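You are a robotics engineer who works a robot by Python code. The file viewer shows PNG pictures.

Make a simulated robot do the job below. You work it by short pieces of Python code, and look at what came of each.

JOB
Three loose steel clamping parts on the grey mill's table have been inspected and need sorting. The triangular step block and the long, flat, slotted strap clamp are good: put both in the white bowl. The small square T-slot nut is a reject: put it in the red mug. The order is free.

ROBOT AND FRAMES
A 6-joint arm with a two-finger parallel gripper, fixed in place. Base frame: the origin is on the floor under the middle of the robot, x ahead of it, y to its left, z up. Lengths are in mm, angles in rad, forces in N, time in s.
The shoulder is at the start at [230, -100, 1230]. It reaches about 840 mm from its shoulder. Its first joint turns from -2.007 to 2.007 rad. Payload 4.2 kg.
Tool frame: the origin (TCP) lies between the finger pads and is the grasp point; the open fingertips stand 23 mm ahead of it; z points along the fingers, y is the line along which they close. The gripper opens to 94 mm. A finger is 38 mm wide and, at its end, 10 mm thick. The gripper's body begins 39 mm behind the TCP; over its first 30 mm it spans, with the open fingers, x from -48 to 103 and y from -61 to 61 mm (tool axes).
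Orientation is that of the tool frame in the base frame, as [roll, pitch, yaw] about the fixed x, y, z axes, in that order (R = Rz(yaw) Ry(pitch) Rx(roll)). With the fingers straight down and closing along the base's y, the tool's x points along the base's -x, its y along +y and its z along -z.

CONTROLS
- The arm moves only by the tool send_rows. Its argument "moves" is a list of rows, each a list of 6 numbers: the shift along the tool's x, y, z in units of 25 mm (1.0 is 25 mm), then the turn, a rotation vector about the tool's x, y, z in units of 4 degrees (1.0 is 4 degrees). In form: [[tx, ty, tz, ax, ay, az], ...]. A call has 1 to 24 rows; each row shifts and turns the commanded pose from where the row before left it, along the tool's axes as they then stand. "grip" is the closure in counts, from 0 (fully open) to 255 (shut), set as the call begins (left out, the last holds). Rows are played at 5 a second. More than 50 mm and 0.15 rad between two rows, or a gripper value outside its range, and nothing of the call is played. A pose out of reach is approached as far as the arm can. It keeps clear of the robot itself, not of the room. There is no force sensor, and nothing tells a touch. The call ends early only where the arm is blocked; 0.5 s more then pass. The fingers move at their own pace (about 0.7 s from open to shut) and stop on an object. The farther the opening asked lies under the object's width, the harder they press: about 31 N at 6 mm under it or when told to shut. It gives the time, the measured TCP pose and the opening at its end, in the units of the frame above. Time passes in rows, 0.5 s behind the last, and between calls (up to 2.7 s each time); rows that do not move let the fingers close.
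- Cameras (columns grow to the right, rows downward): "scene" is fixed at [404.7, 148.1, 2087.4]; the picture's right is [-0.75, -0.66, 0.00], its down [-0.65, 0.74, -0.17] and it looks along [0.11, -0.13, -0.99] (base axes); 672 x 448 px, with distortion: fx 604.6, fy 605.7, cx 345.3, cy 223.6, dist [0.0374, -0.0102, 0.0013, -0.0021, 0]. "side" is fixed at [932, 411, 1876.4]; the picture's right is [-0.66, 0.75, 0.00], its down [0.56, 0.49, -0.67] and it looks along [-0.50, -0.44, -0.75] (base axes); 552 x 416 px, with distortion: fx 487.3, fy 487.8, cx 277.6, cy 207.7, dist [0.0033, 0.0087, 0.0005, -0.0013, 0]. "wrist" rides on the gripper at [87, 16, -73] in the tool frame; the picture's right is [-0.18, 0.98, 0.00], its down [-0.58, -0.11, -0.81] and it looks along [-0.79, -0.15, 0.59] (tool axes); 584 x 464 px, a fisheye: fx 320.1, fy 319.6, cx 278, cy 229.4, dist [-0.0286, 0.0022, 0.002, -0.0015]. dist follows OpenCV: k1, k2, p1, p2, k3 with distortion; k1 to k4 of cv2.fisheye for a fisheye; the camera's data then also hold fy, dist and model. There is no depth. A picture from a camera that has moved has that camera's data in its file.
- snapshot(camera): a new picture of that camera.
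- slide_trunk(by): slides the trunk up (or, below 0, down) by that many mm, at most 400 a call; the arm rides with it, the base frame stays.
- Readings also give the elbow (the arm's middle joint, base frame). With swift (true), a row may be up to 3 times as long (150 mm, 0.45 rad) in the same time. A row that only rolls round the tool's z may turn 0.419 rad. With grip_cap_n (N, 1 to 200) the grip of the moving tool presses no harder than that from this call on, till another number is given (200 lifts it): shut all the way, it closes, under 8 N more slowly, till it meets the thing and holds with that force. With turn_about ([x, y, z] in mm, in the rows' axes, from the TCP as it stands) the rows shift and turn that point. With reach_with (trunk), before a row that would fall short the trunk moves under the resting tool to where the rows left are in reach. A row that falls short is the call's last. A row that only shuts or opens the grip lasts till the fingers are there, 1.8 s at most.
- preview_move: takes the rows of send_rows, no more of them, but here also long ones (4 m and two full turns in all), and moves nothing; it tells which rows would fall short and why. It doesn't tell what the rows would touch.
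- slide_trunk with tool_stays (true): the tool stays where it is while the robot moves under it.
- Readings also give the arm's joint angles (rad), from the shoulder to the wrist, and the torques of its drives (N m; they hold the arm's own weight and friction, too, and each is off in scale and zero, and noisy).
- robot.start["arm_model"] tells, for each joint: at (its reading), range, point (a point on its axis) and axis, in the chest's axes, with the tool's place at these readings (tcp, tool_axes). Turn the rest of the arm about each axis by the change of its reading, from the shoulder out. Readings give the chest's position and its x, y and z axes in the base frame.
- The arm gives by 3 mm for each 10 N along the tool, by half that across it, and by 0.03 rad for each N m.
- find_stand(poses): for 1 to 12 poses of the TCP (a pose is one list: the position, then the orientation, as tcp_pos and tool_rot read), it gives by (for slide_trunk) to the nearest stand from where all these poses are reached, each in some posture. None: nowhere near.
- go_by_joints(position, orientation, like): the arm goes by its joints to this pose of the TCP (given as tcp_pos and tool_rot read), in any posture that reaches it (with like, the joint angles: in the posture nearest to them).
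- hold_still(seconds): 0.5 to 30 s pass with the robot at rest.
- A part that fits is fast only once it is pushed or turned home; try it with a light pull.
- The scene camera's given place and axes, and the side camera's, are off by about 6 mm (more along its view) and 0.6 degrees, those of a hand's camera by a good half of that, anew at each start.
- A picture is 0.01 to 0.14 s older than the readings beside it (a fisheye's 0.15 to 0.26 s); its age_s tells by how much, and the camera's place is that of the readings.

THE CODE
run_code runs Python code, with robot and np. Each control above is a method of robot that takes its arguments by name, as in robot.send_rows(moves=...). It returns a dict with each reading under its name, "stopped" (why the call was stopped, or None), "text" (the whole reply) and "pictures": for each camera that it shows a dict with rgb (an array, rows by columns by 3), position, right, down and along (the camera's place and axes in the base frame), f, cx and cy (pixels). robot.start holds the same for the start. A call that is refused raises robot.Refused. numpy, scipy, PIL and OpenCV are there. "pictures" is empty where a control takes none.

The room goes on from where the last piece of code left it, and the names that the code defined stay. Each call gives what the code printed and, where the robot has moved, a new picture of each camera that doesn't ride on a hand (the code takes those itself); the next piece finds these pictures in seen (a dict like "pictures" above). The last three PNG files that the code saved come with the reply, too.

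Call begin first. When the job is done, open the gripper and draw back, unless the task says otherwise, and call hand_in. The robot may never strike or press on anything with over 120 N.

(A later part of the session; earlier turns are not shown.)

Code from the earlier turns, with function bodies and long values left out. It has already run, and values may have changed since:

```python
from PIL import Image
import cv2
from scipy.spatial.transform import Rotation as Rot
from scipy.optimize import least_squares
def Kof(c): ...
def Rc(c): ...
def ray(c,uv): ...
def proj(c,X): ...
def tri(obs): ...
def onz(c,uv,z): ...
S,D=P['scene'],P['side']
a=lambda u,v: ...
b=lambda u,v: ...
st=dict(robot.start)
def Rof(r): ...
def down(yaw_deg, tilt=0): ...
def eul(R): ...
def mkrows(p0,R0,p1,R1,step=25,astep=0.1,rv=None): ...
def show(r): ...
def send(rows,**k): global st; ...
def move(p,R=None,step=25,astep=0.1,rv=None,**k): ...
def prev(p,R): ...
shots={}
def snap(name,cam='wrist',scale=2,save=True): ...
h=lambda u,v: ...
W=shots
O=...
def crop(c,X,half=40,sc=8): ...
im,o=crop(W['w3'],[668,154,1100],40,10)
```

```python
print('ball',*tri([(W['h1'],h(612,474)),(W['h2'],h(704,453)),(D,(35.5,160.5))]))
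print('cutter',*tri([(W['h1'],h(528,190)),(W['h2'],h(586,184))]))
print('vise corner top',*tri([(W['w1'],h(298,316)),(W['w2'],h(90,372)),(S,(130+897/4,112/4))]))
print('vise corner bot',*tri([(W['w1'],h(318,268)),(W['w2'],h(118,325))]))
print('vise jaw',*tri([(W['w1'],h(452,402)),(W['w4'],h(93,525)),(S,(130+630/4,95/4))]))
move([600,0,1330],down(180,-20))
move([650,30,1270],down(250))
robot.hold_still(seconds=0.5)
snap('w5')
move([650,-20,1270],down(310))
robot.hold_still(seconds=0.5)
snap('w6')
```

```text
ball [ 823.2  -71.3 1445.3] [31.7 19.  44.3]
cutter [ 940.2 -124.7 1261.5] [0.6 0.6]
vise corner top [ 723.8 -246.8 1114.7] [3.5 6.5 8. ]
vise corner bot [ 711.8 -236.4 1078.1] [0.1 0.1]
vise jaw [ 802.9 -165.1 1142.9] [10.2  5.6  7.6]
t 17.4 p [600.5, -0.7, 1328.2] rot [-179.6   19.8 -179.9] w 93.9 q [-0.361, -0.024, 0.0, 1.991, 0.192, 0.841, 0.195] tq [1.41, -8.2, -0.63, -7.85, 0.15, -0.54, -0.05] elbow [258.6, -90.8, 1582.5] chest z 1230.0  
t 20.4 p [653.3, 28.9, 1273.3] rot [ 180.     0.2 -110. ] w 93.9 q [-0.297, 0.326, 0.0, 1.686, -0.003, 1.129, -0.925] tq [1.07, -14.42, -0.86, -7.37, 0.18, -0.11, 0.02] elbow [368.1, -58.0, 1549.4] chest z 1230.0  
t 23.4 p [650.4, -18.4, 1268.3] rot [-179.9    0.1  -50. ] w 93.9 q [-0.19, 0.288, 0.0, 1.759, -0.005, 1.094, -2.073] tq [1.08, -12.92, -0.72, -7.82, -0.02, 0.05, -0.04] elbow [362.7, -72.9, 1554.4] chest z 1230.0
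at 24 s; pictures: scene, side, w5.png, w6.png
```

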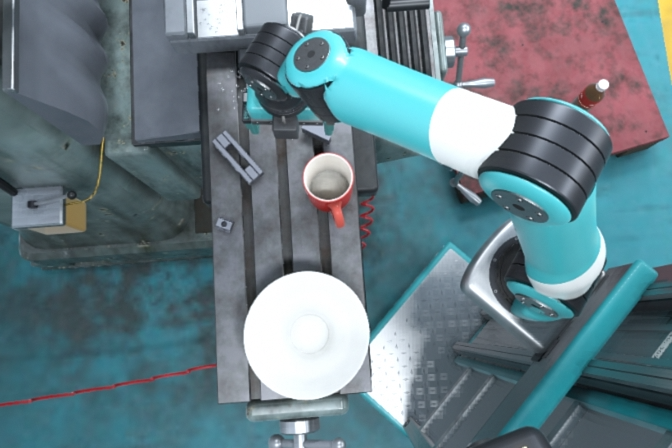

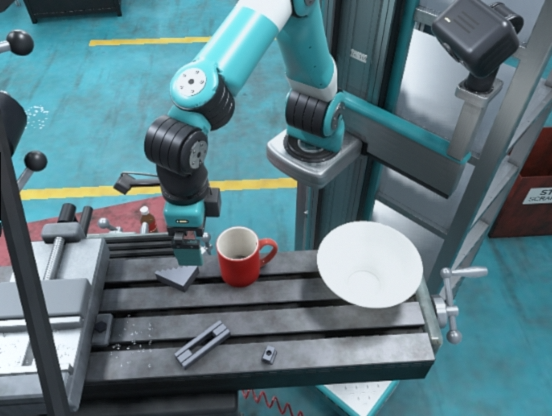

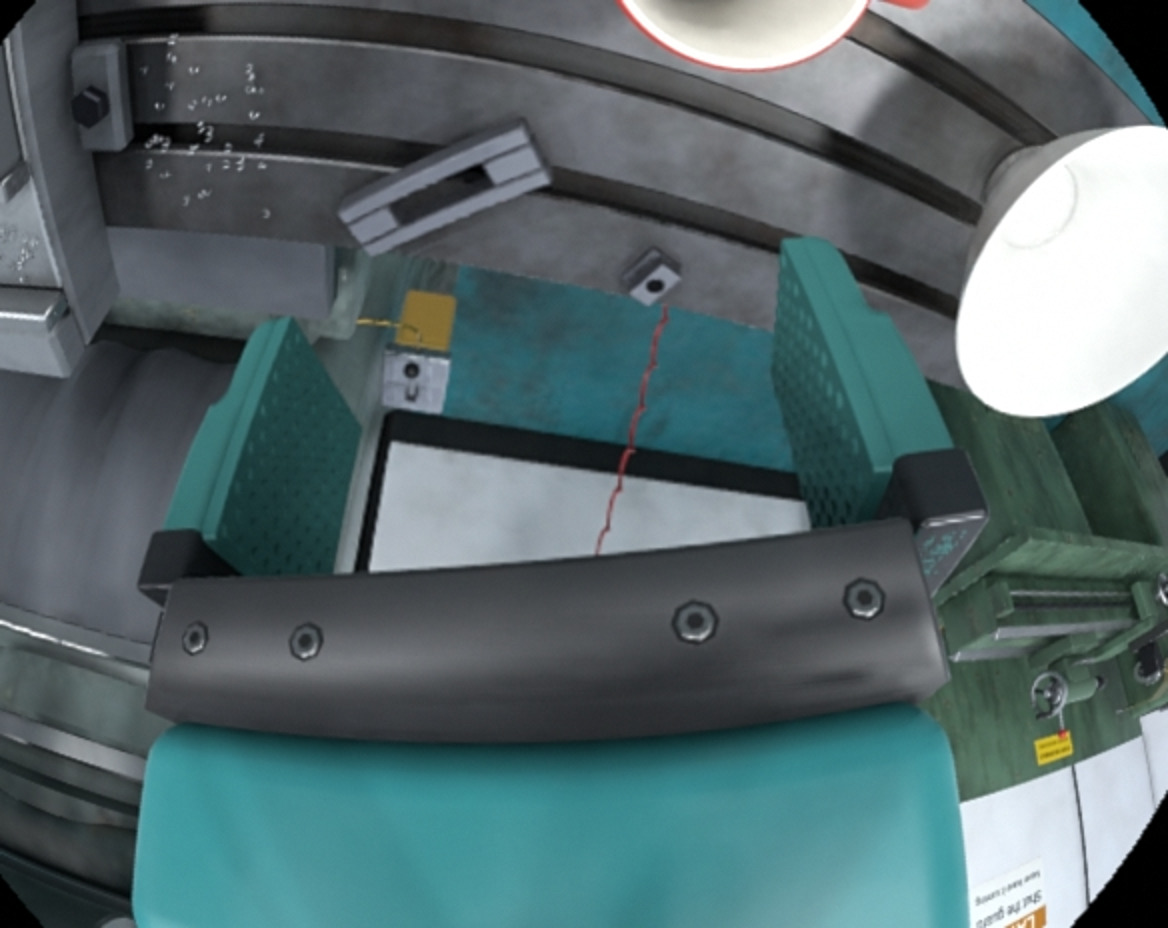

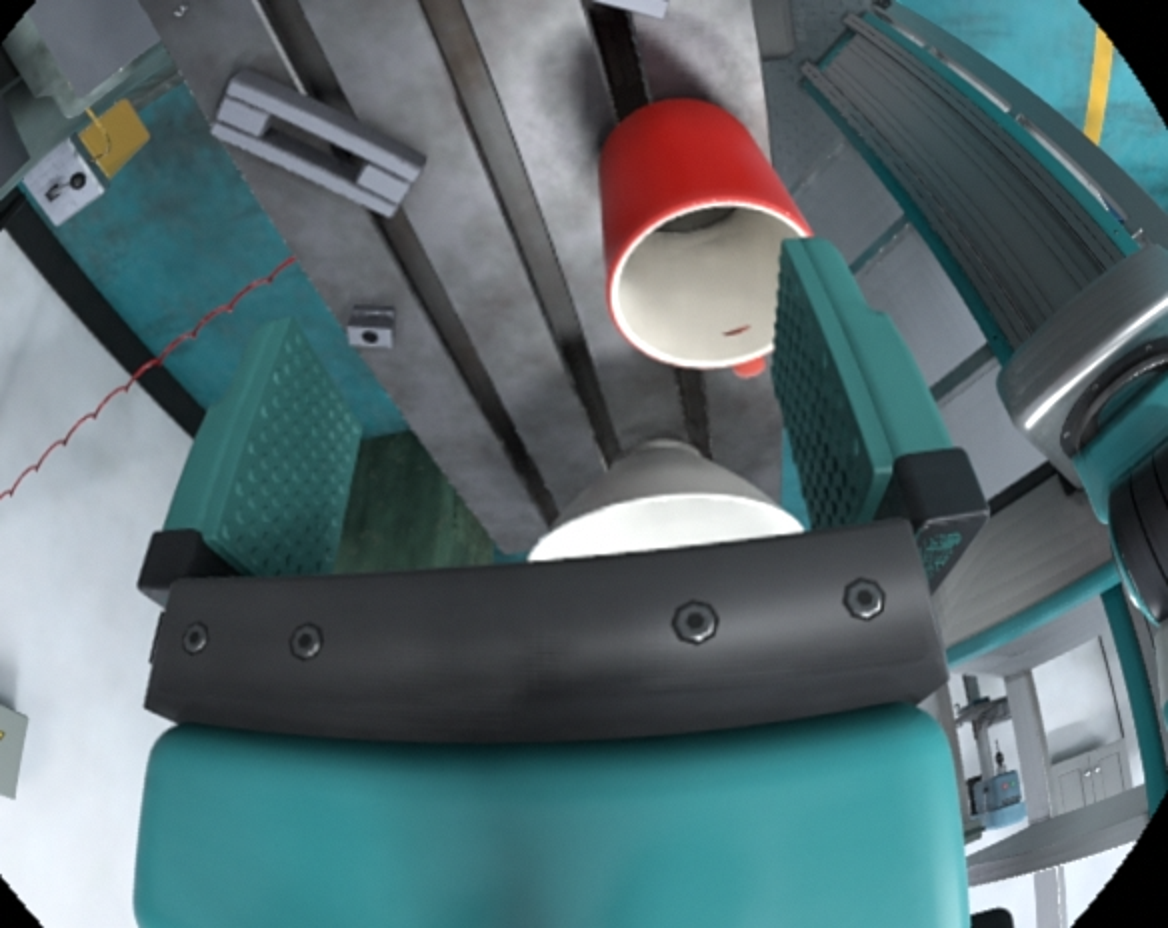

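```python
print('ball',*tri([(W['h1'],h(612,474)),(W['h2'],h(704,453))]))
for uv in [(35.5,160.5),(20,42)]:
    d=ray(D,uv)
    print([np.round(D['position']+d*s) for s in (500,600,700,800)])
move([680,-78,1215],down(325))
robot.hold_still(seconds=0.5)
snap('w7')
```

```text
ball [ 886.9  -69.3 1448.4] [1. 1.]
[array([ 832.,   27., 1572.]), array([ 812.,  -50., 1511.]), array([ 792., -126., 1450.]), array([ 772., -203., 1389.])]
[array([ 788.,  -14., 1656.]), array([ 759.,  -99., 1611.]), array([ 731., -184., 1567.]), array([ 702., -269., 1523.])]
t 25.0 p [678.2, -80.2, 1215.0] rot [-179.9    0.2  -35. ] w 93.9 q [-0.044, 0.407, 0.0, 1.759, -0.005, 0.977, -2.482] tq [1.97, -14.25, -0.52, -7.08, 0.22, -0.12, -0.03] elbow [403.7, -94.2, 1535.2] chest z 1230.0
at 26 s; pictures: scene, side, w7.png
```

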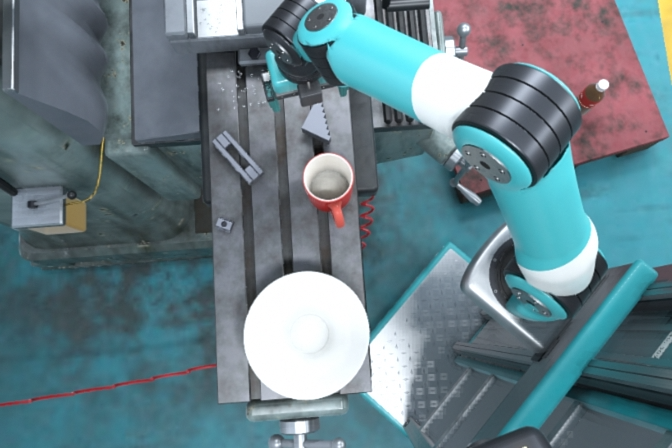

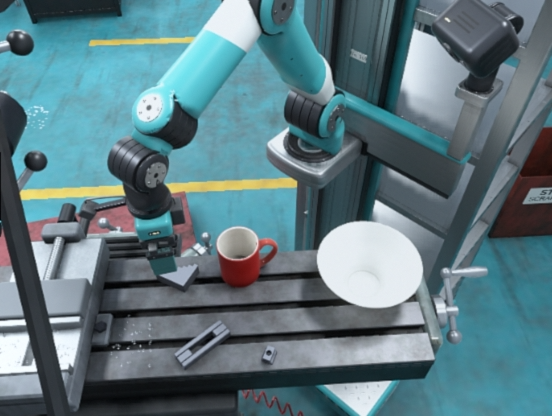

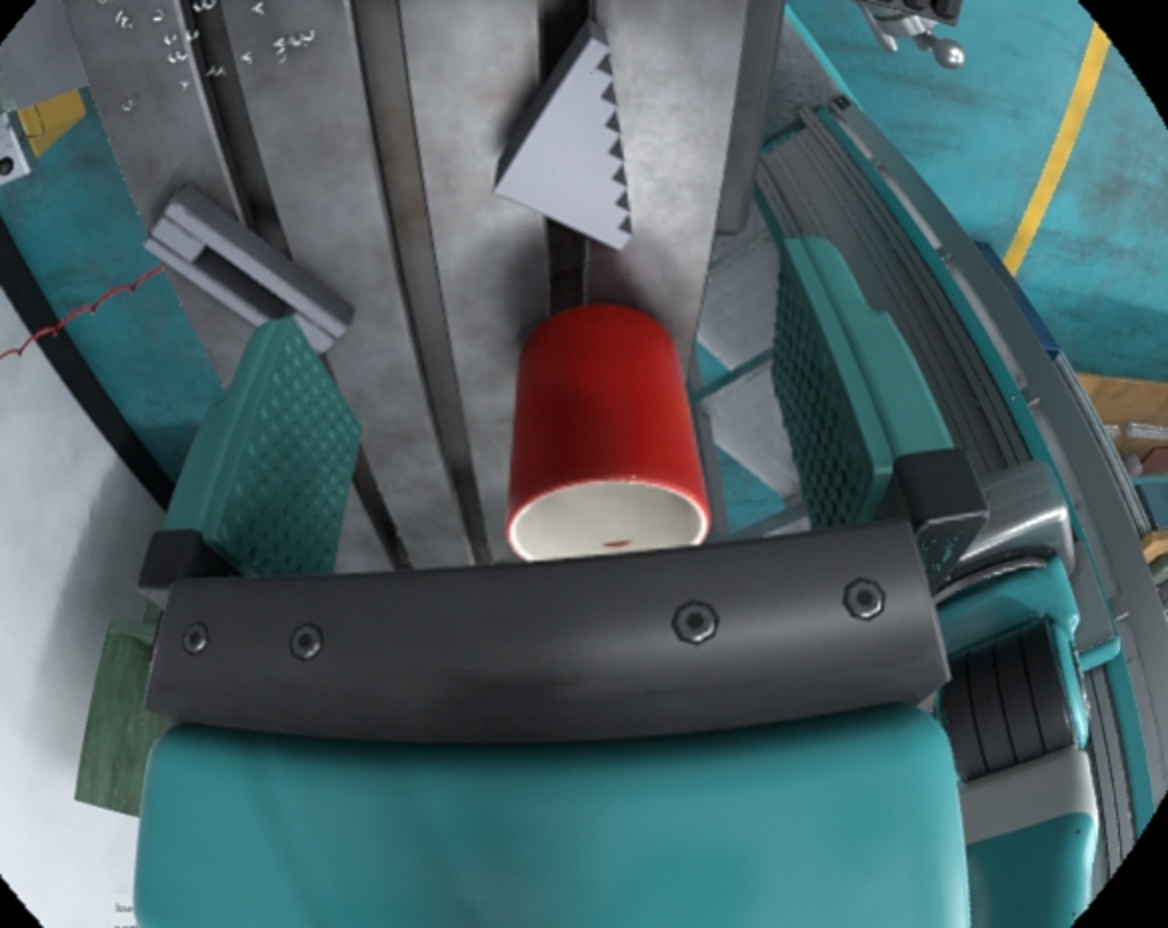

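```python
W['S']=S;W['D']=D
def px(n,u,v): return a(u,v) if n=='S' else b(u,v) if n=='D' else h(u,v)
O={'nut':[('w1',940,130),('w2',682,122),('w3',571.5,162.5),('w5',655,286),('w6',370,337),('S',132,491),('D',676,609)],
'tri_right':[('w1',588,172),('w2',288,226),('w3',83,342),('w4',155,139),('w7',494,192),('S',365,204),('D',334,347)],
'tri_right_bot':[('w2',301,203),('w3',106,303),('w4',187,107),('D',338,367)],
'tri_apex':[('w1',482,215),('w2',216,277),('w3',32,394),('w4',61,238),('w7',591,36)],
'tri_3':[('w1',547,94),('w4',62,34),('w7',621,250),('w6',663,18)],
'tri_3_bot':[('w3',33,234),('w4',106,12),('w1',547,80)],
'slot_near_c':[('w2',501,211),('w3',324,311),('w4',524,92),('w5',487,175),('w6',360,174),('w1',785,185)],
'slot_far_c':[('w2',511,286),('w3',364,401),('w4',536,234),('w5',394,215),('w6',266,125),('w7',198,255)],
'far_end_c':[('w2',514,317),('w3',376,437),('w4',541,291),('w5',357,233),('w6',226,108),('w7',158,228)],
'cutter':[('h1',528,190),('h2',586,184)],
'key':[('w1',915,294),('w4',885,294),('w5',412,370),('w6',78,181),('w7',5,166)],
'bolt':[('w1',552,372),('w5',88,108),('S',(130+497/4-180)*3,(213/4-60)*3)],
}
def adj(c,x):
    c=dict(c);R=Rc(c);c['position']=c['position']+R@x[:3];R=R@Rot.from_rotvec(x[3:6]).as_matrix()
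    c['right'],c['down'],c['along']=R.T;return c
names=list(O)
def cam(n,x): return adj(W[n],x[6:12] if n=='S' else x[12:18] if n=='D' else x[:6])
def res(x):
    r=[];C={n:cam(n,x) for n in W}
    for i,k in enumerate(names):
        for n,u,v in O[k]: r+=list((proj(C[n],x[18+3*i:21+3*i])[0]-px(n,u,v))/0.6)
    sg=np.r_[[2.5]*3,[np.radians(.3)]*3,[4,4,8],[np.radians(.5)]*3,[4,4,8],[np.radians(.5)]*3]
    return np.r_[r,x[:18]/sg]
x0=np.r_[np.zeros(18),np.concatenate([tri([(W[n],px(n,u,v)) for n,u,v in O[k]])[0] for k in names])]
sol=least_squares(res,x0,loss='soft_l1',x_scale='jac');X=sol.x
cov=np.linalg.inv(sol.jac.T@sol.jac);sd=np.sqrt(np.diag(cov))
for i in range(3): print(X[6*i:6*i+3],np.degrees(X[6*i+3:6*i+6]).round(2).tolist(),sd[6*i:6*i+3])
r=res(X)*0.6;j=0
for i,k in enumerate(names):
    n=len(O[k]);print(k,X[18+3*i:21+3*i],sd[18+3*i:21+3*i],np.hypot(r[j:j+2*n:2],r[j+1:j+2*n:2]));j+=2*n
```

```text
[ 0.6 -1.3 -1.4] [-0.65, 0.63, 0.07] [0.6 2.3 1.7]
[0.3 1.4 0.1] [-0.42, 0.13, 0.08] [3.7 4.1 5.3]
[ 0.5  0.  -3.6] [-0.1, 0.04, -0.15] [3.6 3.6 6.3]
nut [ 664.4  156.6 1089. ] [0.5 0.4 3. ] [1.  1.1 0.4 0.4 0.7 0.1 0.2]
tri_right [ 676.9  -50.5 1096.9] [0.3 0.4 2.9] [1.2 1.1 0.8 0.6 0.4 0.3 1. ]
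tri_right_bot [ 676.8  -50.9 1073. ] [0.6 1.2 3.3] [0.6 0.3 0.9 0.9]
tri_apex [ 694.4 -112.9 1096.6] [0.4 0.5 2.9] [1.3 0.3 0.8 0.3 0.7]
tri_3 [ 627.5  -64.3 1096.6] [0.5 0.4 3. ] [0.6 0.9 0.9 1.2]
tri_3_bot [ 629.2  -64.7 1071.9] [0.6 0.7 3.1] [1.1 1.  1.1]
slot_near_c [ 701.9   59.8 1089.1] [0.4 0.4 3. ] [0.7 0.6 1.1 1.1 0.7 1. ]
slot_far_c [ 752.6   53.7 1088.4] [0.4 0.3 3. ] [0.1 0.6 0.2 0.9 1.3 0.7]
far_end_c [ 774.5   50.5 1090.1] [0.5 0.4 2.9] [0.  0.5 1.3 1.6 2.4 0.1]
cutter [ 941.4 -119.9 1265.8] [2.7 1.  1.8] [0.5 0.5]
key [1004.5  316.8  851.3] [4.7 4.  6.6] [0.7 1.3 0.6 1.4 1.6]
bolt [ 830.3  -98.2 1091.9] [3.6 1.1 5.3] [1.  0.5 0.2]
at 26 s; pictures: none, as the robot has not moved
```

```python
c=cam('w7',X);Rt=Rof(st);pt=np.array(st['tcp_pos'])
def toolcam(c):
    c=dict(c);c['position']=Rt.T@(c['position']-pt)
    for k in('right','down','along'):c[k]=Rt.T@c[k]
    return c
for cc in (W['w7'],c):
    tc=toolcam(cc);print(tc['position'])
    for uv,y in [((291,318),-47),((361,428),-47),((783,241),47),((771,372),47),((205,535),-47),((873,472),47)]:
        d=ray(tc,h(*uv));print(uv,tc['position']+d*(y-tc['position'][1])/d[1])
im=W['w5']['rgb'].astype(float)
Image.fromarray(W['w4']['rgb'][140:300,60:200]).resize((980,1120),Image.BICUBIC).save('a.png')
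Image.fromarray(W['w1']['rgb'][105:275,360:500]).resize((980,1190),Image.BICUBIC).save('b.png')
```

```text
[ 86.2  15.  -74.3]
(291, 318) [ 24.6 -47.   11.6]
(361, 428) [ -8.9 -47.   11.9]
(783, 241) [10.4 47.  31.4]
(771, 372) [-31.3  47.   33.9]
(205, 535) [ 26.3 -47.  -35.5]
(873, 472) [ 10.1  47.  -25.6]
[ 88.   15.9 -74.1]
(291, 318) [ 22.8 -47.   14. ]
(361, 428) [-12.2 -47.   14.3]
(783, 241) [16.  47.  23.8]
(771, 372) [-22.   47.   24.6]
(205, 535) [ 25.4 -47.  -34.8]
(873, 472) [ 15.7  47.  -29.2]
at 26 s; pictures: a.png, b.png
```

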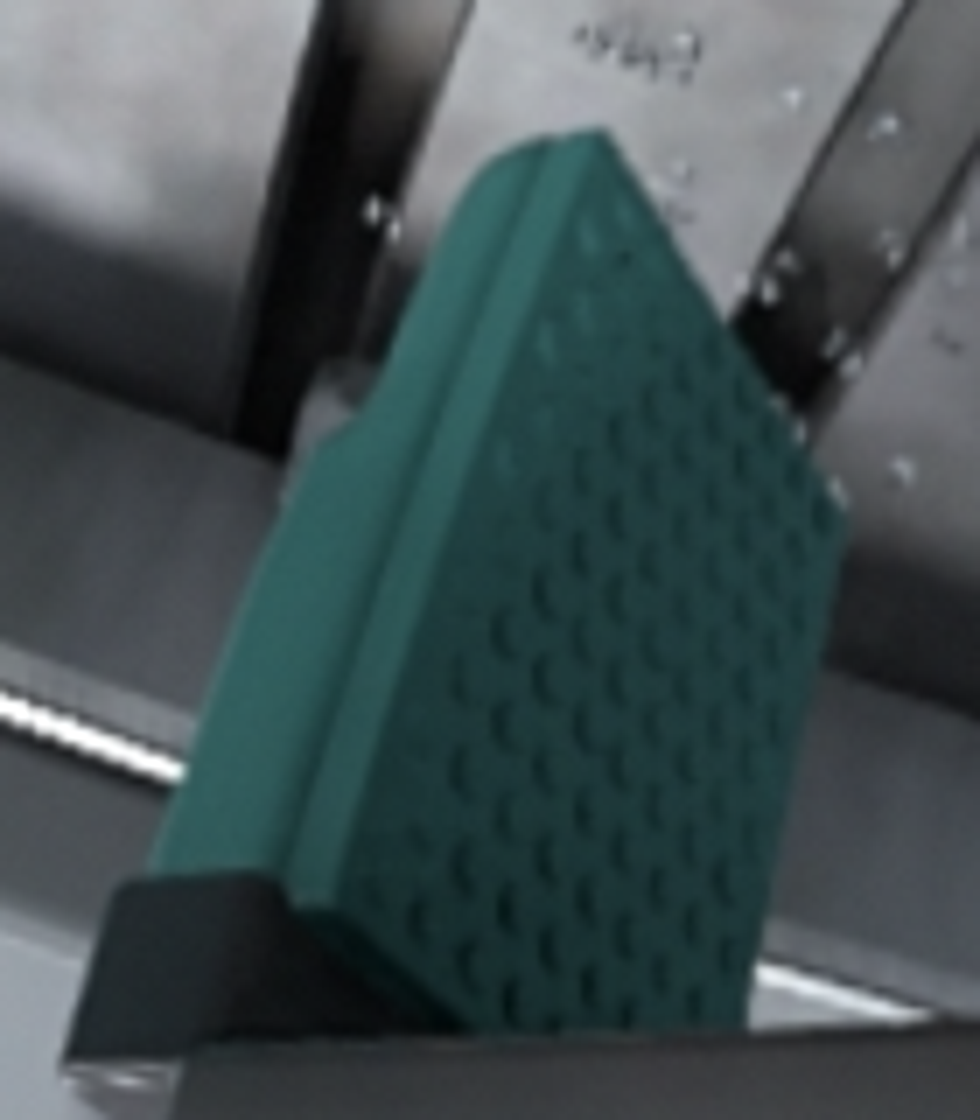

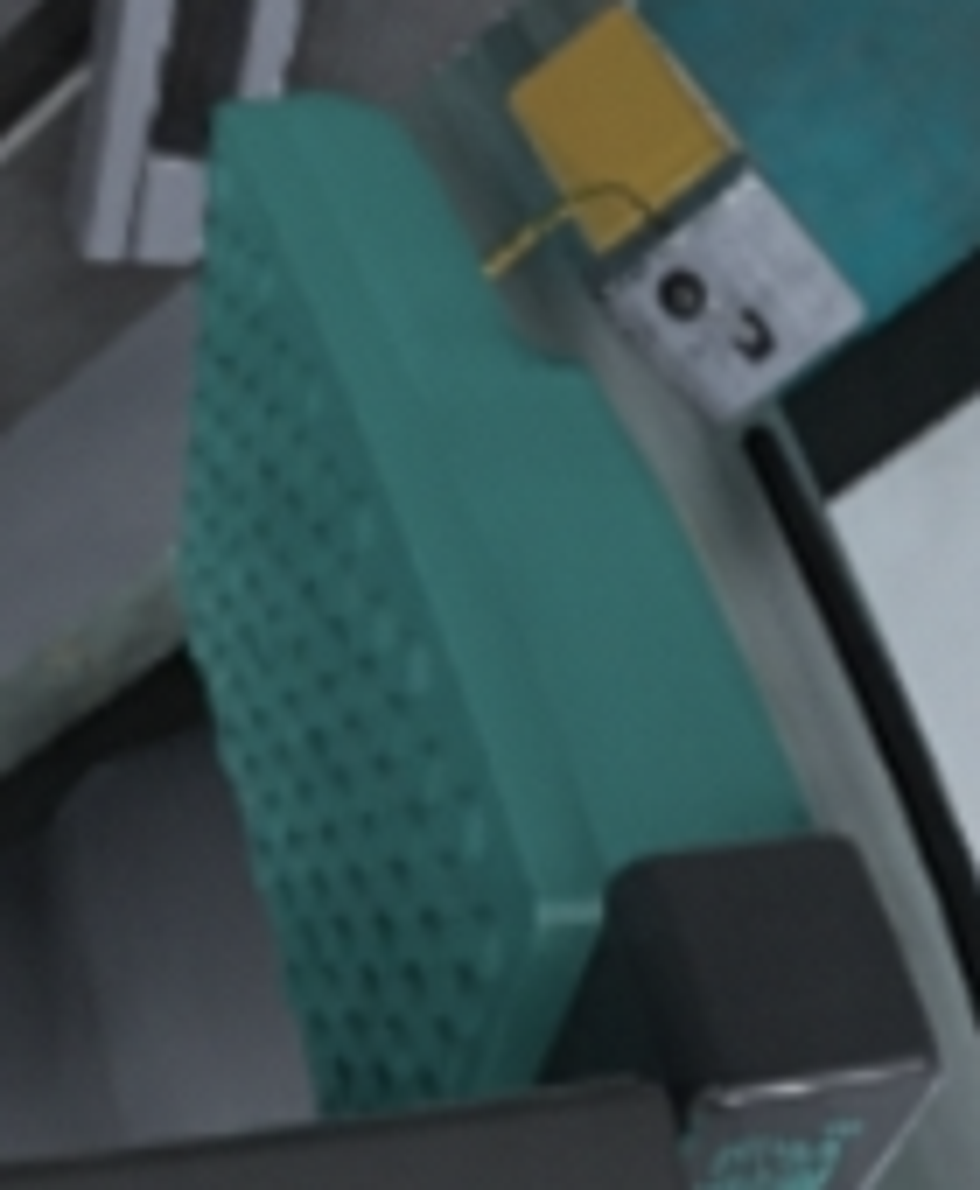

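```python
def hold(s=0.5):
    global st
    st=robot.hold_still(seconds=s);return st
hold();show(st);c=snap('w7b',save=False)
Rt=Rof(st);pt=np.array(st['tcp_pos']);TC=toolcam(c);print(TC['position'],TC['along']*100)
TC['position']=np.array([87,16,-73.])*0.5+TC['position']*0.5
tips=[((1,-1),(145.7,157.7)),((-1,-1),(180.7,213.9)),((1,1),(390.3,119.3)),((-1,1),(385.3,187.4))]
views=['w1','w2','w3','w4','w5','w6','w7','h1','h2'];NP=len(names)*3
def cam2(n,x):
    c=cam(n,x)
    if n in views:
        i=views.index(n);c=adj(c,x[21+NP+6*i:27+NP+6*i])
    return c
def res2(x):
    r=[];C={n:cam2(n,x) for n in views+['S','D']}
    for i,k in enumerate(names):
        for n,u,v in O[k]: r+=list((proj(C[n],x[18+3*i:21+3*i])[0]-px(n,u,v))/0.6)
    hw,hy,zt=x[18+NP:21+NP];tc=adj(TC,x[:6])
    for (sx,sy),uv in tips: r+=list((proj(tc,[sx*hw,sy*hy,zt])[0]-uv)/0.8)
    sg=np.r_[[2.5]*3,[np.radians(.4)]*3,[4,4,8],[np.radians(.5)]*3,[4,4,8],[np.radians(.5)]*3]
    return np.r_[r,x[:18]/sg,(hw-18.7)/.7,(hy-47)/.5,(zt-22.5)/1.,x[21+NP:]/np.tile([.4]*3+[.002]*3,len(views))]
sol=least_squares(res2,np.r_[X,18.7,47,22.5,np.zeros(6*len(views))],loss='soft_l1',x_scale='jac');X2=sol.x
sd=np.sqrt(np.diag(np.linalg.inv(sol.jac.T@sol.jac)))
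for i in range(3): print(X2[6*i:6*i+3],np.degrees(X2[6*i+3:6*i+6]).round(2).tolist(),sd[6*i:6*i+3])
r=res2(X2)*0.6;j=0
for i,k in enumerate(names):
    n=len(O[k]);print(k,X2[18+3*i:21+3*i],sd[18+3*i:21+3*i],np.hypot(r[j:j+2*n:2],r[j+1:j+2*n:2]));j+=2*n
print(r[j:j+8],X2[18+NP:21+NP])
```

```text
t 26.0 p [678.2, -80.5, 1215.1] rot [-179.8    0.1  -35.2] w 93.9 q [-0.044, 0.405, 0.0, 1.761, -0.003, 0.976, -2.48] tq [1.27, -14.91, -0.5, -7.26, 0.14, -0.06, -0.02] elbow [399.7, -93.2, 1537.8] chest z 1230.0  
[ 86.3  14.2 -74.1] [-79.1 -14.7  59.3]
[ 3.3 -1.6  1.7] [-0.07, 0.16, 0.24] [0.4 0.9 1. ]
[ 0.5  1.6 -2.2] [-0.53, 0.13, 0.34] [3.7 4.3 5.4]
[ 0.5  0.7 -4.9] [-0.23, 0.15, 0.09] [3.6 3.8 6.6]
nut [ 665.4  157.8 1084.4] [0.7 0.6 1.5] [0.2 0.8 0.4 0.1 0.3 0.1 0.2]
tri_right [ 676.1  -50.8 1092.7] [0.5 0.5 1.4] [0.2 0.5 0.3 0.2 0.4 0.2 1.3]
tri_right_bot [ 675.9  -51.5 1067.9] [0.7 1.2 2. ] [0.  0.  0.2 0.6]
tri_apex [ 692.9 -113.5 1092.5] [0.6 0.6 1.5] [0.4 1.  0.2 0.5 0.2]
tri_3 [ 626.5  -64.3 1093.1] [0.6 0.6 1.4] [1.  0.2 0.  0.8]
tri_3_bot [ 627.7  -63.7 1069. ] [0.6 0.8 1.6] [0.2 0.2 0.2]
slot_near_c [ 702.2   60.4 1084.6] [0.6 0.5 1.5] [0.4 0.5 0.5 0.7 0.7 0.6]
slot_far_c [ 752.9   53.7 1083.4] [0.6 0.6 1.5] [0.1 0.4 0.3 0.3 0.6 0.5]
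far_end_c [ 774.8   50.4 1085. ] [0.7 0.6 1.5] [0.3 0.  1.2 0.8 1.2 0.2]
cutter [ 942.  -119.7 1262.1] [4.1 1.6 1.5] [0.2 0.2]
key [1012.9  319.8  837.3] [4.2 4.3 6.1] [0.3 0.6 0.2 0.5 0.2]
bolt [ 830.9  -99.3 1087.3] [3.5 1.3 4.4] [0.5 0.2 0.2]
[ 0.6  0.   0.5 -0.1  0.3 -0.1  0.2  0.3] [18.4 47.4 22.2]
at 26 s; pictures: scene, side
```

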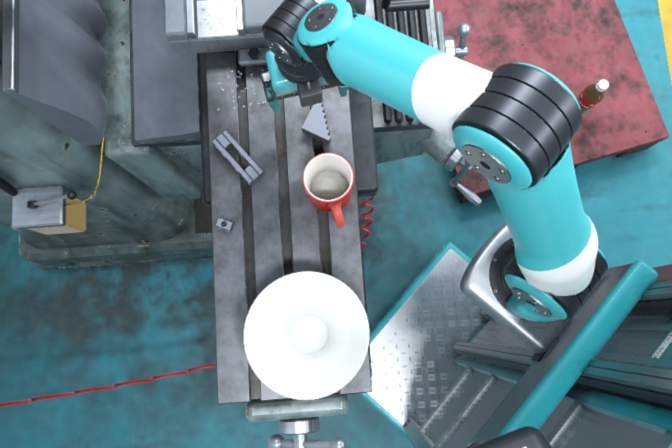

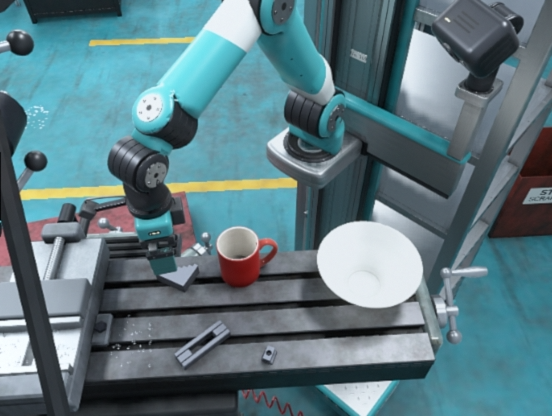

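```python
C={n:cam2(n,X2) for n in views+['S','D']}
def fixc(c,kind='w'): return adj(c,X2[6:12] if kind=='S' else X2[12:18] if kind=='D' else X2[:6])
def circfit(obs,x0):
    def f(x): return [np.linalg.norm(onz(C[n],px(n,u,v),x[2])[:2]-x[:2])-x[3] for n,u,v in obs]
    s=least_squares(f,x0);return s.x,np.round(s.fun,1)
mug=[('w1',570,0),('w1',600,72),('w1',690,101),('w1',765,66),('w1',788,10),('w2',136,75),('w2',165,145),('w2',235,172),('w2',305,142),('w5',625,12),('w5',745,71),('w5',850,25),('w6',607,295),('w6',640,350),('w6',700,370),('w6',760,356),('w7',506,530),('w7',711,520),('S',368,350),('S',445,277),('S',523,352),('D',466,178),('D',552,104),('D',637,168)]
print(circfit(mug,[575,0,1165,41]))
bowl=[('S',190,826),('S',380,632),('S',570,826),('S',380,1019),('D',867,235),('D',1060,83),('D',1293,278),('D',1105,433),('w5',957,345),('w5',1035,416),('w5',1150,126),('w5',985,240),('w6',528,553),('w6',670,493),('w6',803,525)]
print(circfit(bowl,[442,195,1145,95]))
print(circfit([('S',333,820),('S',390,762),('S',446,820),('S',390,880),('D',1058,283),('D',1117,330),('D',1003,310),('w5',1075,200),('w5',1030,247),('w5',1058,165)],[442,195,1080,30]))
def ortho(c,cx,cy,z,half=60,res=0.2):
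    g=np.arange(-half,half,res);xx,yy=np.meshgrid(cx+g,cy-g)
    uv=proj(c,np.c_[xx.ravel(),yy.ravel(),np.full(xx.size,z)]).astype(np.float32).reshape(len(g),len(g),2)
    im=cv2.remap(c['rgb'],uv[...,0],uv[...,1],cv2.INTER_CUBIC)
    for t in range(int(np.ceil((cx-half)/10))*10,int(cx+half),10):
        u=int((t-cx+half)/res);cv2.line(im,(u,0),(u,8),(255,255,0),1)
        if t%20==0: cv2.putText(im,str(t),(u-12,22),0,.4,(255,255,0),1)
    for t in range(int(np.ceil((cy-half)/10))*10,int(cy+half),10):
        v=int((cy+half-t)/res);cv2.line(im,(0,v),(8,v),(255,255,0),1)
        if t%20==0: cv2.putText(im,str(t),(10,v+4),0,.4,(255,255,0),1)
    return im
Image.fromarray(np.hstack([ortho(C['w7'],665,-75,1093),ortho(C['w4'],725,57,1085)])).save('a.png')
Image.fromarray(np.hstack([ortho(C['w3'],665,158,1084.5,30,.1),ortho(C['w5'],665,158,1084.5,30,.1)])).save('b.png')
```

```text
(array([ 571.6,   -3.5, 1164. ,   39.9]), array([-0.2,  0.5, -0.1,  0.1,  0.2, -0.8,  0.2, -0.1, -0.1, -0.5, -0.1, -1.3, -0. ,  0. ,  1.3, -0.2,  0.3, -0.2,  0. ,  1.3,  1.3, -1.1, -0.5,
       -0. ]))
(array([ 437.5,  199.6, 1152.8,   95.8]), array([-0.9,  0.6,  1.5, -0.3,  0.1, -0.4, -0.1,  1. , -1.5,  0.1, -1. ,  0.6,  0.9, -0.4, -0.4]))
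(array([ 437.2,  200. , 1077.1,   30.3]), array([-1. ,  1.8,  2.2,  1. ,  0.2, -0.9, -1.6, -0.8,  0.7, -1.7]))
at 26 s; pictures: a.png, b.png
```

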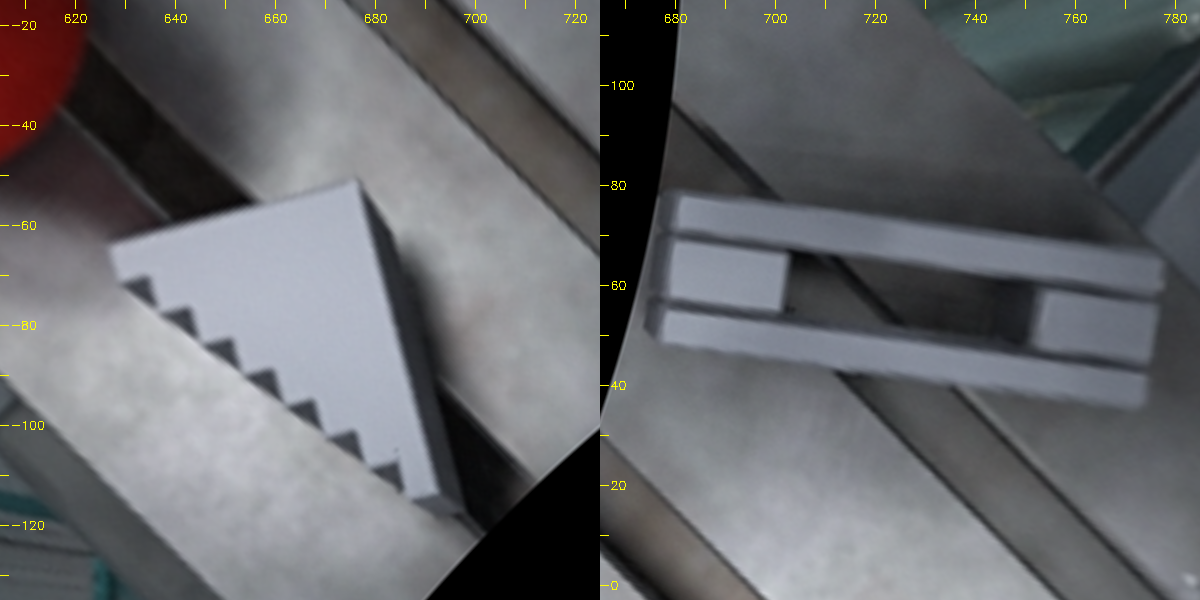

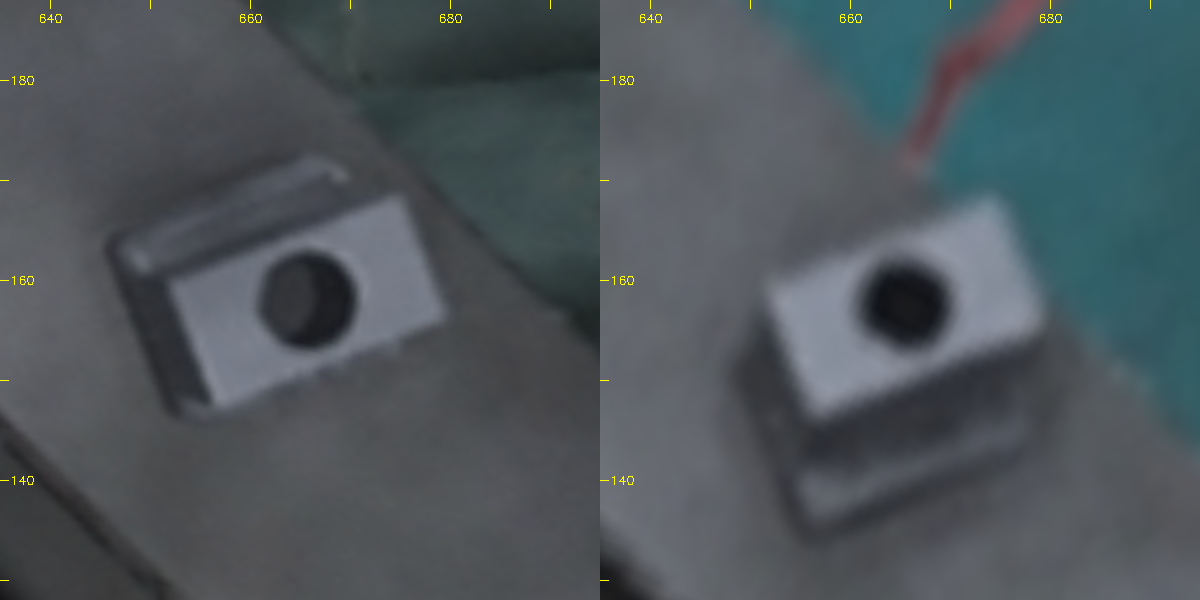

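```python
BC=np.array([437.5,199.8])
sil=[('w6',545,531),('w6',560,513),('w6',575,497),('w6',590,482),('w6',605,470),('w6',620,458),('w6',640,445),('w6',700,455),('w6',715,463),('w6',730,471),('w6',750,484),('w6',770,497),('w6',790,513)]
for z in range(1070,1155,10):
    print(z,round(min(np.linalg.norm(onz(C[n],h(u,v),z)[:2]-BC) for n,u,v in sil),1))
def goto(p,R=None,tol=0.8,n=2,**k):
    if R is None:R=Rof(st)
    move(p,R,**k)
    for i in range(n):
        if st['stopped']:break
        hold()
        e=np.array(p)-st['tcp_pos'];ea=Rot.from_matrix(Rof(st).T@R).magnitude()
        if np.linalg.norm(e)<tol and ea<0.008:break
        move(p,R)
    return st
G=np.array([665.2,-70.6]);Rb=down(-36.3)
goto([*G,1150],Rb,step=15,tol=1.5,n=1)
hold();show(st)
def overlay(name,pts,kind='w',scale=2):
    c=fixc(shots[name],kind);im=np.array(Image.fromarray(c['rgb']).resize((c['rgb'].shape[1]*scale,c['rgb'].shape[0]*scale),Image.BICUBIC))
    for u,v in proj(c,pts): cv2.circle(im,(int((u+.5)*scale),int((v+.5)*scale)),3,(255,255,0),1)
    Image.fromarray(im).save(name+'.png')
snap('g1');overlay('g1',[[676.1,-50.8,1092.7],[692.9,-113.5,1092.5],[626.5,-64.3,1093],[692.9,-113.5,1068.5]])
```

```text
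1070 32.8
1080 39.4
1090 48.2
1100 56.8
1110 65.1
1120 72.2
1130 80.5
1140 87.6
1150 93.5
t 27.5 p [664.1, -66.7, 1151.0] rot [-180.     0.1  -36.3] w 93.9 q [-0.075, 0.476, 0.0, 1.892, -0.002, 0.773, -2.435] tq [1.46, -15.81, -0.73, -6.37, 0.05, 0.05, -0.05] elbow [424.0, -83.7, 1520.3] chest z 1230.0  
t 28.4 p [664.5, -69.7, 1149.5] rot [179.9  -0.2 -36.2] w 93.9 q [-0.073, 0.475, 0.0, 1.894, 0.007, 0.768, -2.44] tq [0.71, -15.88, -0.74, -6.24, 0.17, -0.11, -0.07] elbow [424.0, -83.7, 1520.3] chest z 1230.0  
t 28.9 p [664.4, -69.6, 1149.6] rot [179.9  -0.5 -36.2] w 93.9 q [-0.073, 0.475, 0.0, 1.895, 0.007, 0.768, -2.442] tq [1.12, -15.27, -0.56, -6.38, 0.1, -0.06, 0.0] elbow [424.0, -83.7, 1520.3] chest z 1230.0
at 29 s; pictures: scene, side, g1.png
```

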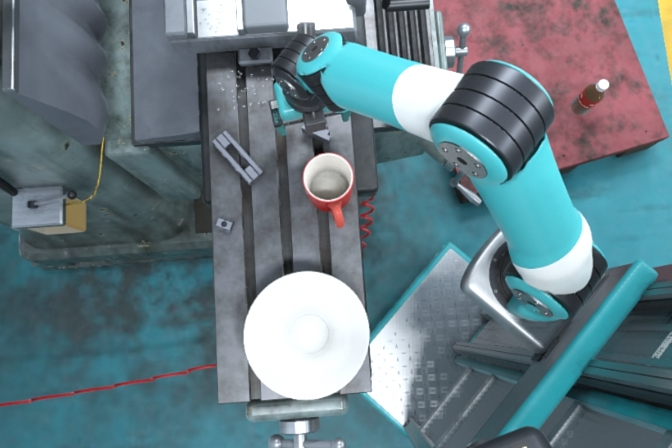

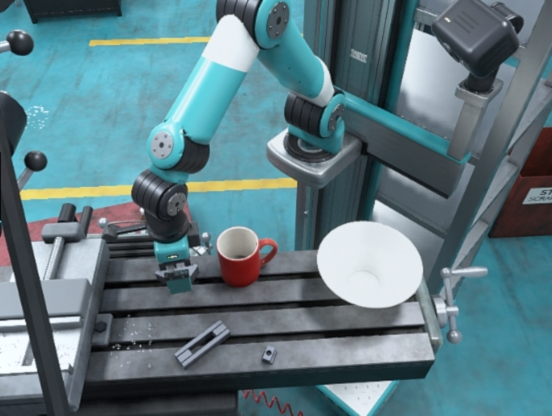

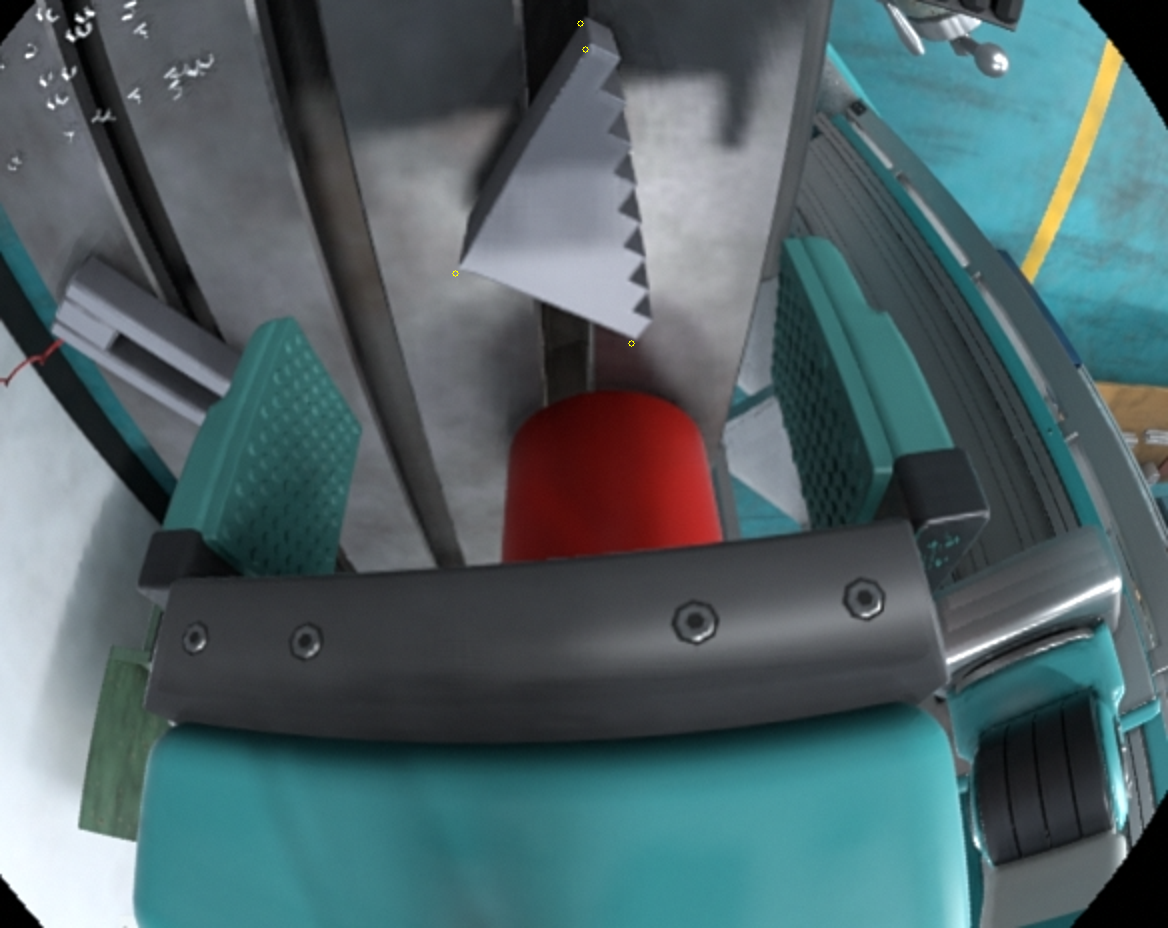

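```python
G=np.array([665.0,-71.2])
move([*G,1112],Rb,step=10)
hold()
move([*G,1098],Rb,step=5)
hold();show(st)
snap('g2');overlay('g2',[[676.1,-50.8,1092.7],[692.9,-113.5,1092.5],[626.5,-64.3,1093],[692.9,-113.5,1068.5]])
```

```text
t 30.1 p [666.7, -71.5, 1112.5] rot [-179.9    0.1  -36.3] w 93.9 q [-0.063, 0.55, 0.0, 1.911, -0.003, 0.681, -2.445] tq [0.92, -16.54, -0.57, -5.83, 0.13, -0.16, -0.04] elbow [446.3, -81.9, 1504.7] chest z 1230.0  
t 31.4 p [664.3, -72.6, 1099.2] rot [179.6   0.2 -36.3] w 93.9 q [-0.066, 0.578, 0.0, 1.923, 0.003, 0.649, -2.445] tq [0.73, -15.69, -0.5, -5.52, 0.19, -0.12, -0.03] elbow [451.2, -82.6, 1500.8] chest z 1230.0  
t 31.9 p [664.0, -72.7, 1099.1] rot [179.6   0.2 -36.3] w 93.9 q [-0.066, 0.578, 0.0, 1.923, 0.003, 0.648, -2.445] tq [1.29, -16.5, -0.58, -5.61, 0.11, -0.06, -0.03] elbow [451.2, -82.6, 1500.8] chest z 1230.0
at 32 s; pictures: scene, side, g2.png
```

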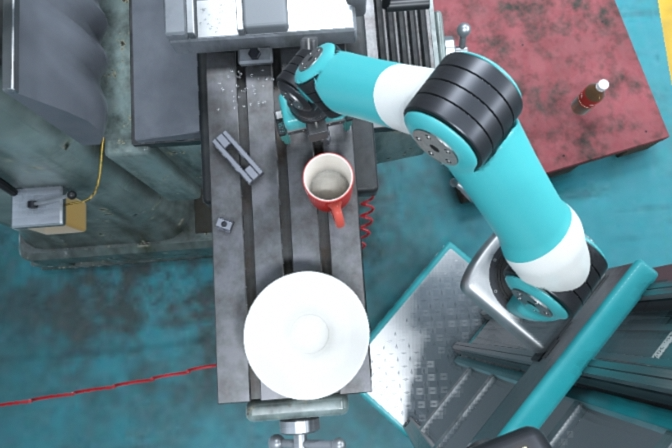

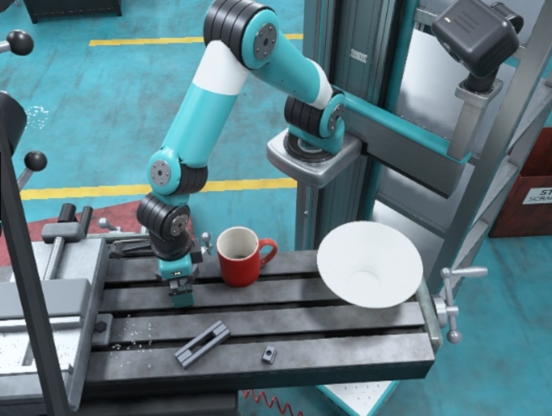

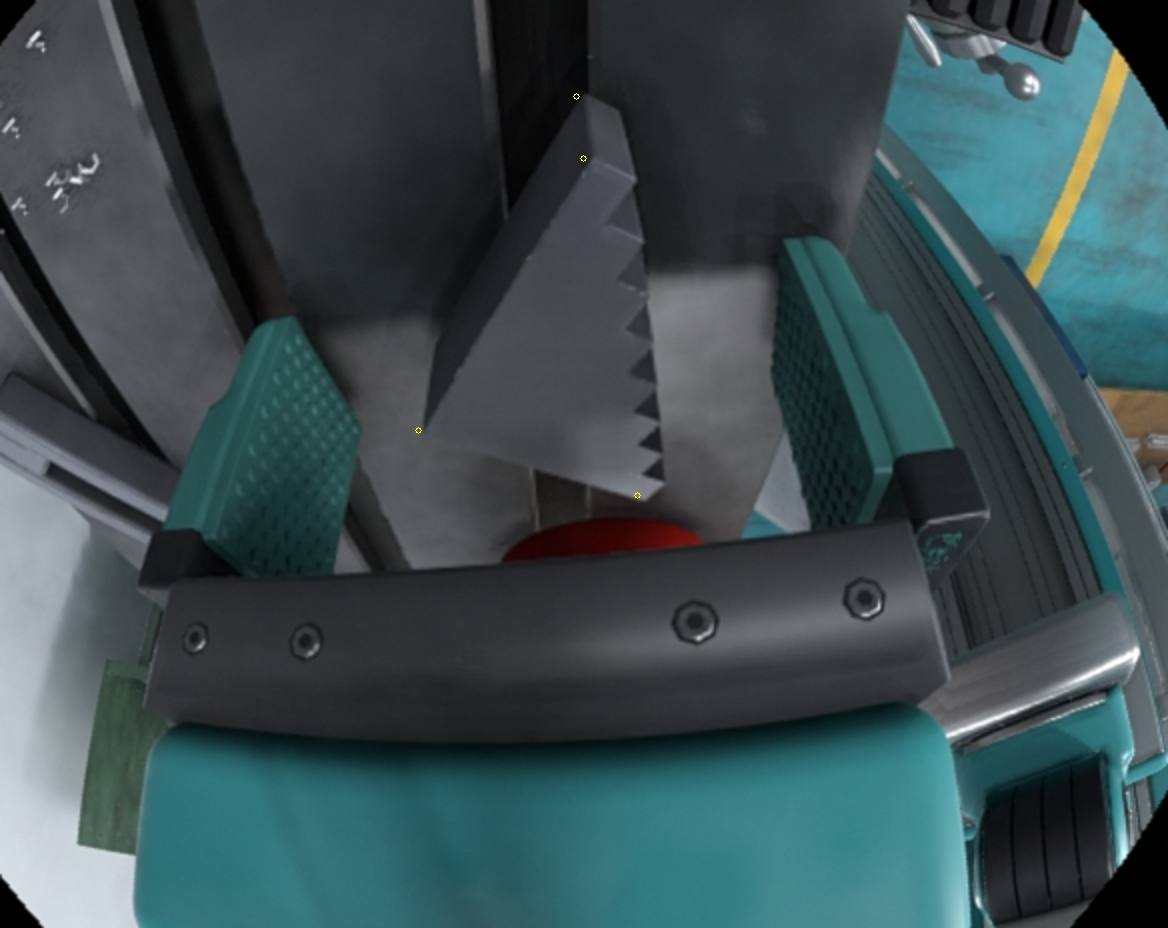

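```python
Z=[0.]*6
def rel(d,**k):
    d=np.array(d,float);n=max(1,int(np.ceil(np.linalg.norm(d)/k.pop('step',10))))
    return send([list(map(float,np.r_[Rof(st).T@d/n/25,0,0,0]))]*n,**k)
def gw(w): return int(round(np.clip(255*(1-w/94),0,255)))
rel([0.3,0.4,-2],grip=gw(58))
send([Z]*5,grip=255)
rel([0,0,25],step=5)
hold(1);show(st)
snap('g3')
```

```text
t 32.6 p [664.7, -71.5, 1096.1] rot [179.6   0.2 -36.3] w 57.9 q [-0.068, 0.585, 0.0, 1.92, 0.003, 0.644, -2.445] tq [1.12, -16.6, -0.7, -5.15, 0.09, -0.06, -0.03] elbow [451.7, -84.7, 1502.1] chest z 1230.0  
t 34.0 p [664.8, -71.6, 1096.2] rot [179.6   0.2 -36.3] w 45.7 q [-0.068, 0.585, 0.0, 1.92, 0.005, 0.644, -2.445] tq [1.39, -15.77, -0.56, -6.09, -0.15, 0.14, -0.07] elbow [451.7, -84.7, 1502.1] chest z 1230.0  
t 35.5 p [666.1, -70.5, 1122.1] rot [179.6   0.2 -36.3] w 45.7 q [-0.07, 0.534, 0.0, 1.906, 0.003, 0.709, -2.443] tq [1.38, -17.5, -0.76, -6.92, 0.0, 0.08, -0.06] elbow [440.6, -86.5, 1513.6] chest z 1230.0  
t 36.5 p [666.2, -70.5, 1122.1] rot [179.6   0.2 -36.3] w 45.7 q [-0.068, 0.534, 0.0, 1.906, 0.003, 0.709, -2.443] tq [1.36, -17.14, -0.6, -6.87, 0.1, -0.03, -0.01] elbow [440.6, -86.5, 1513.6] chest z 1230.0
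at 36 s; pictures: scene, side, g3.png
```

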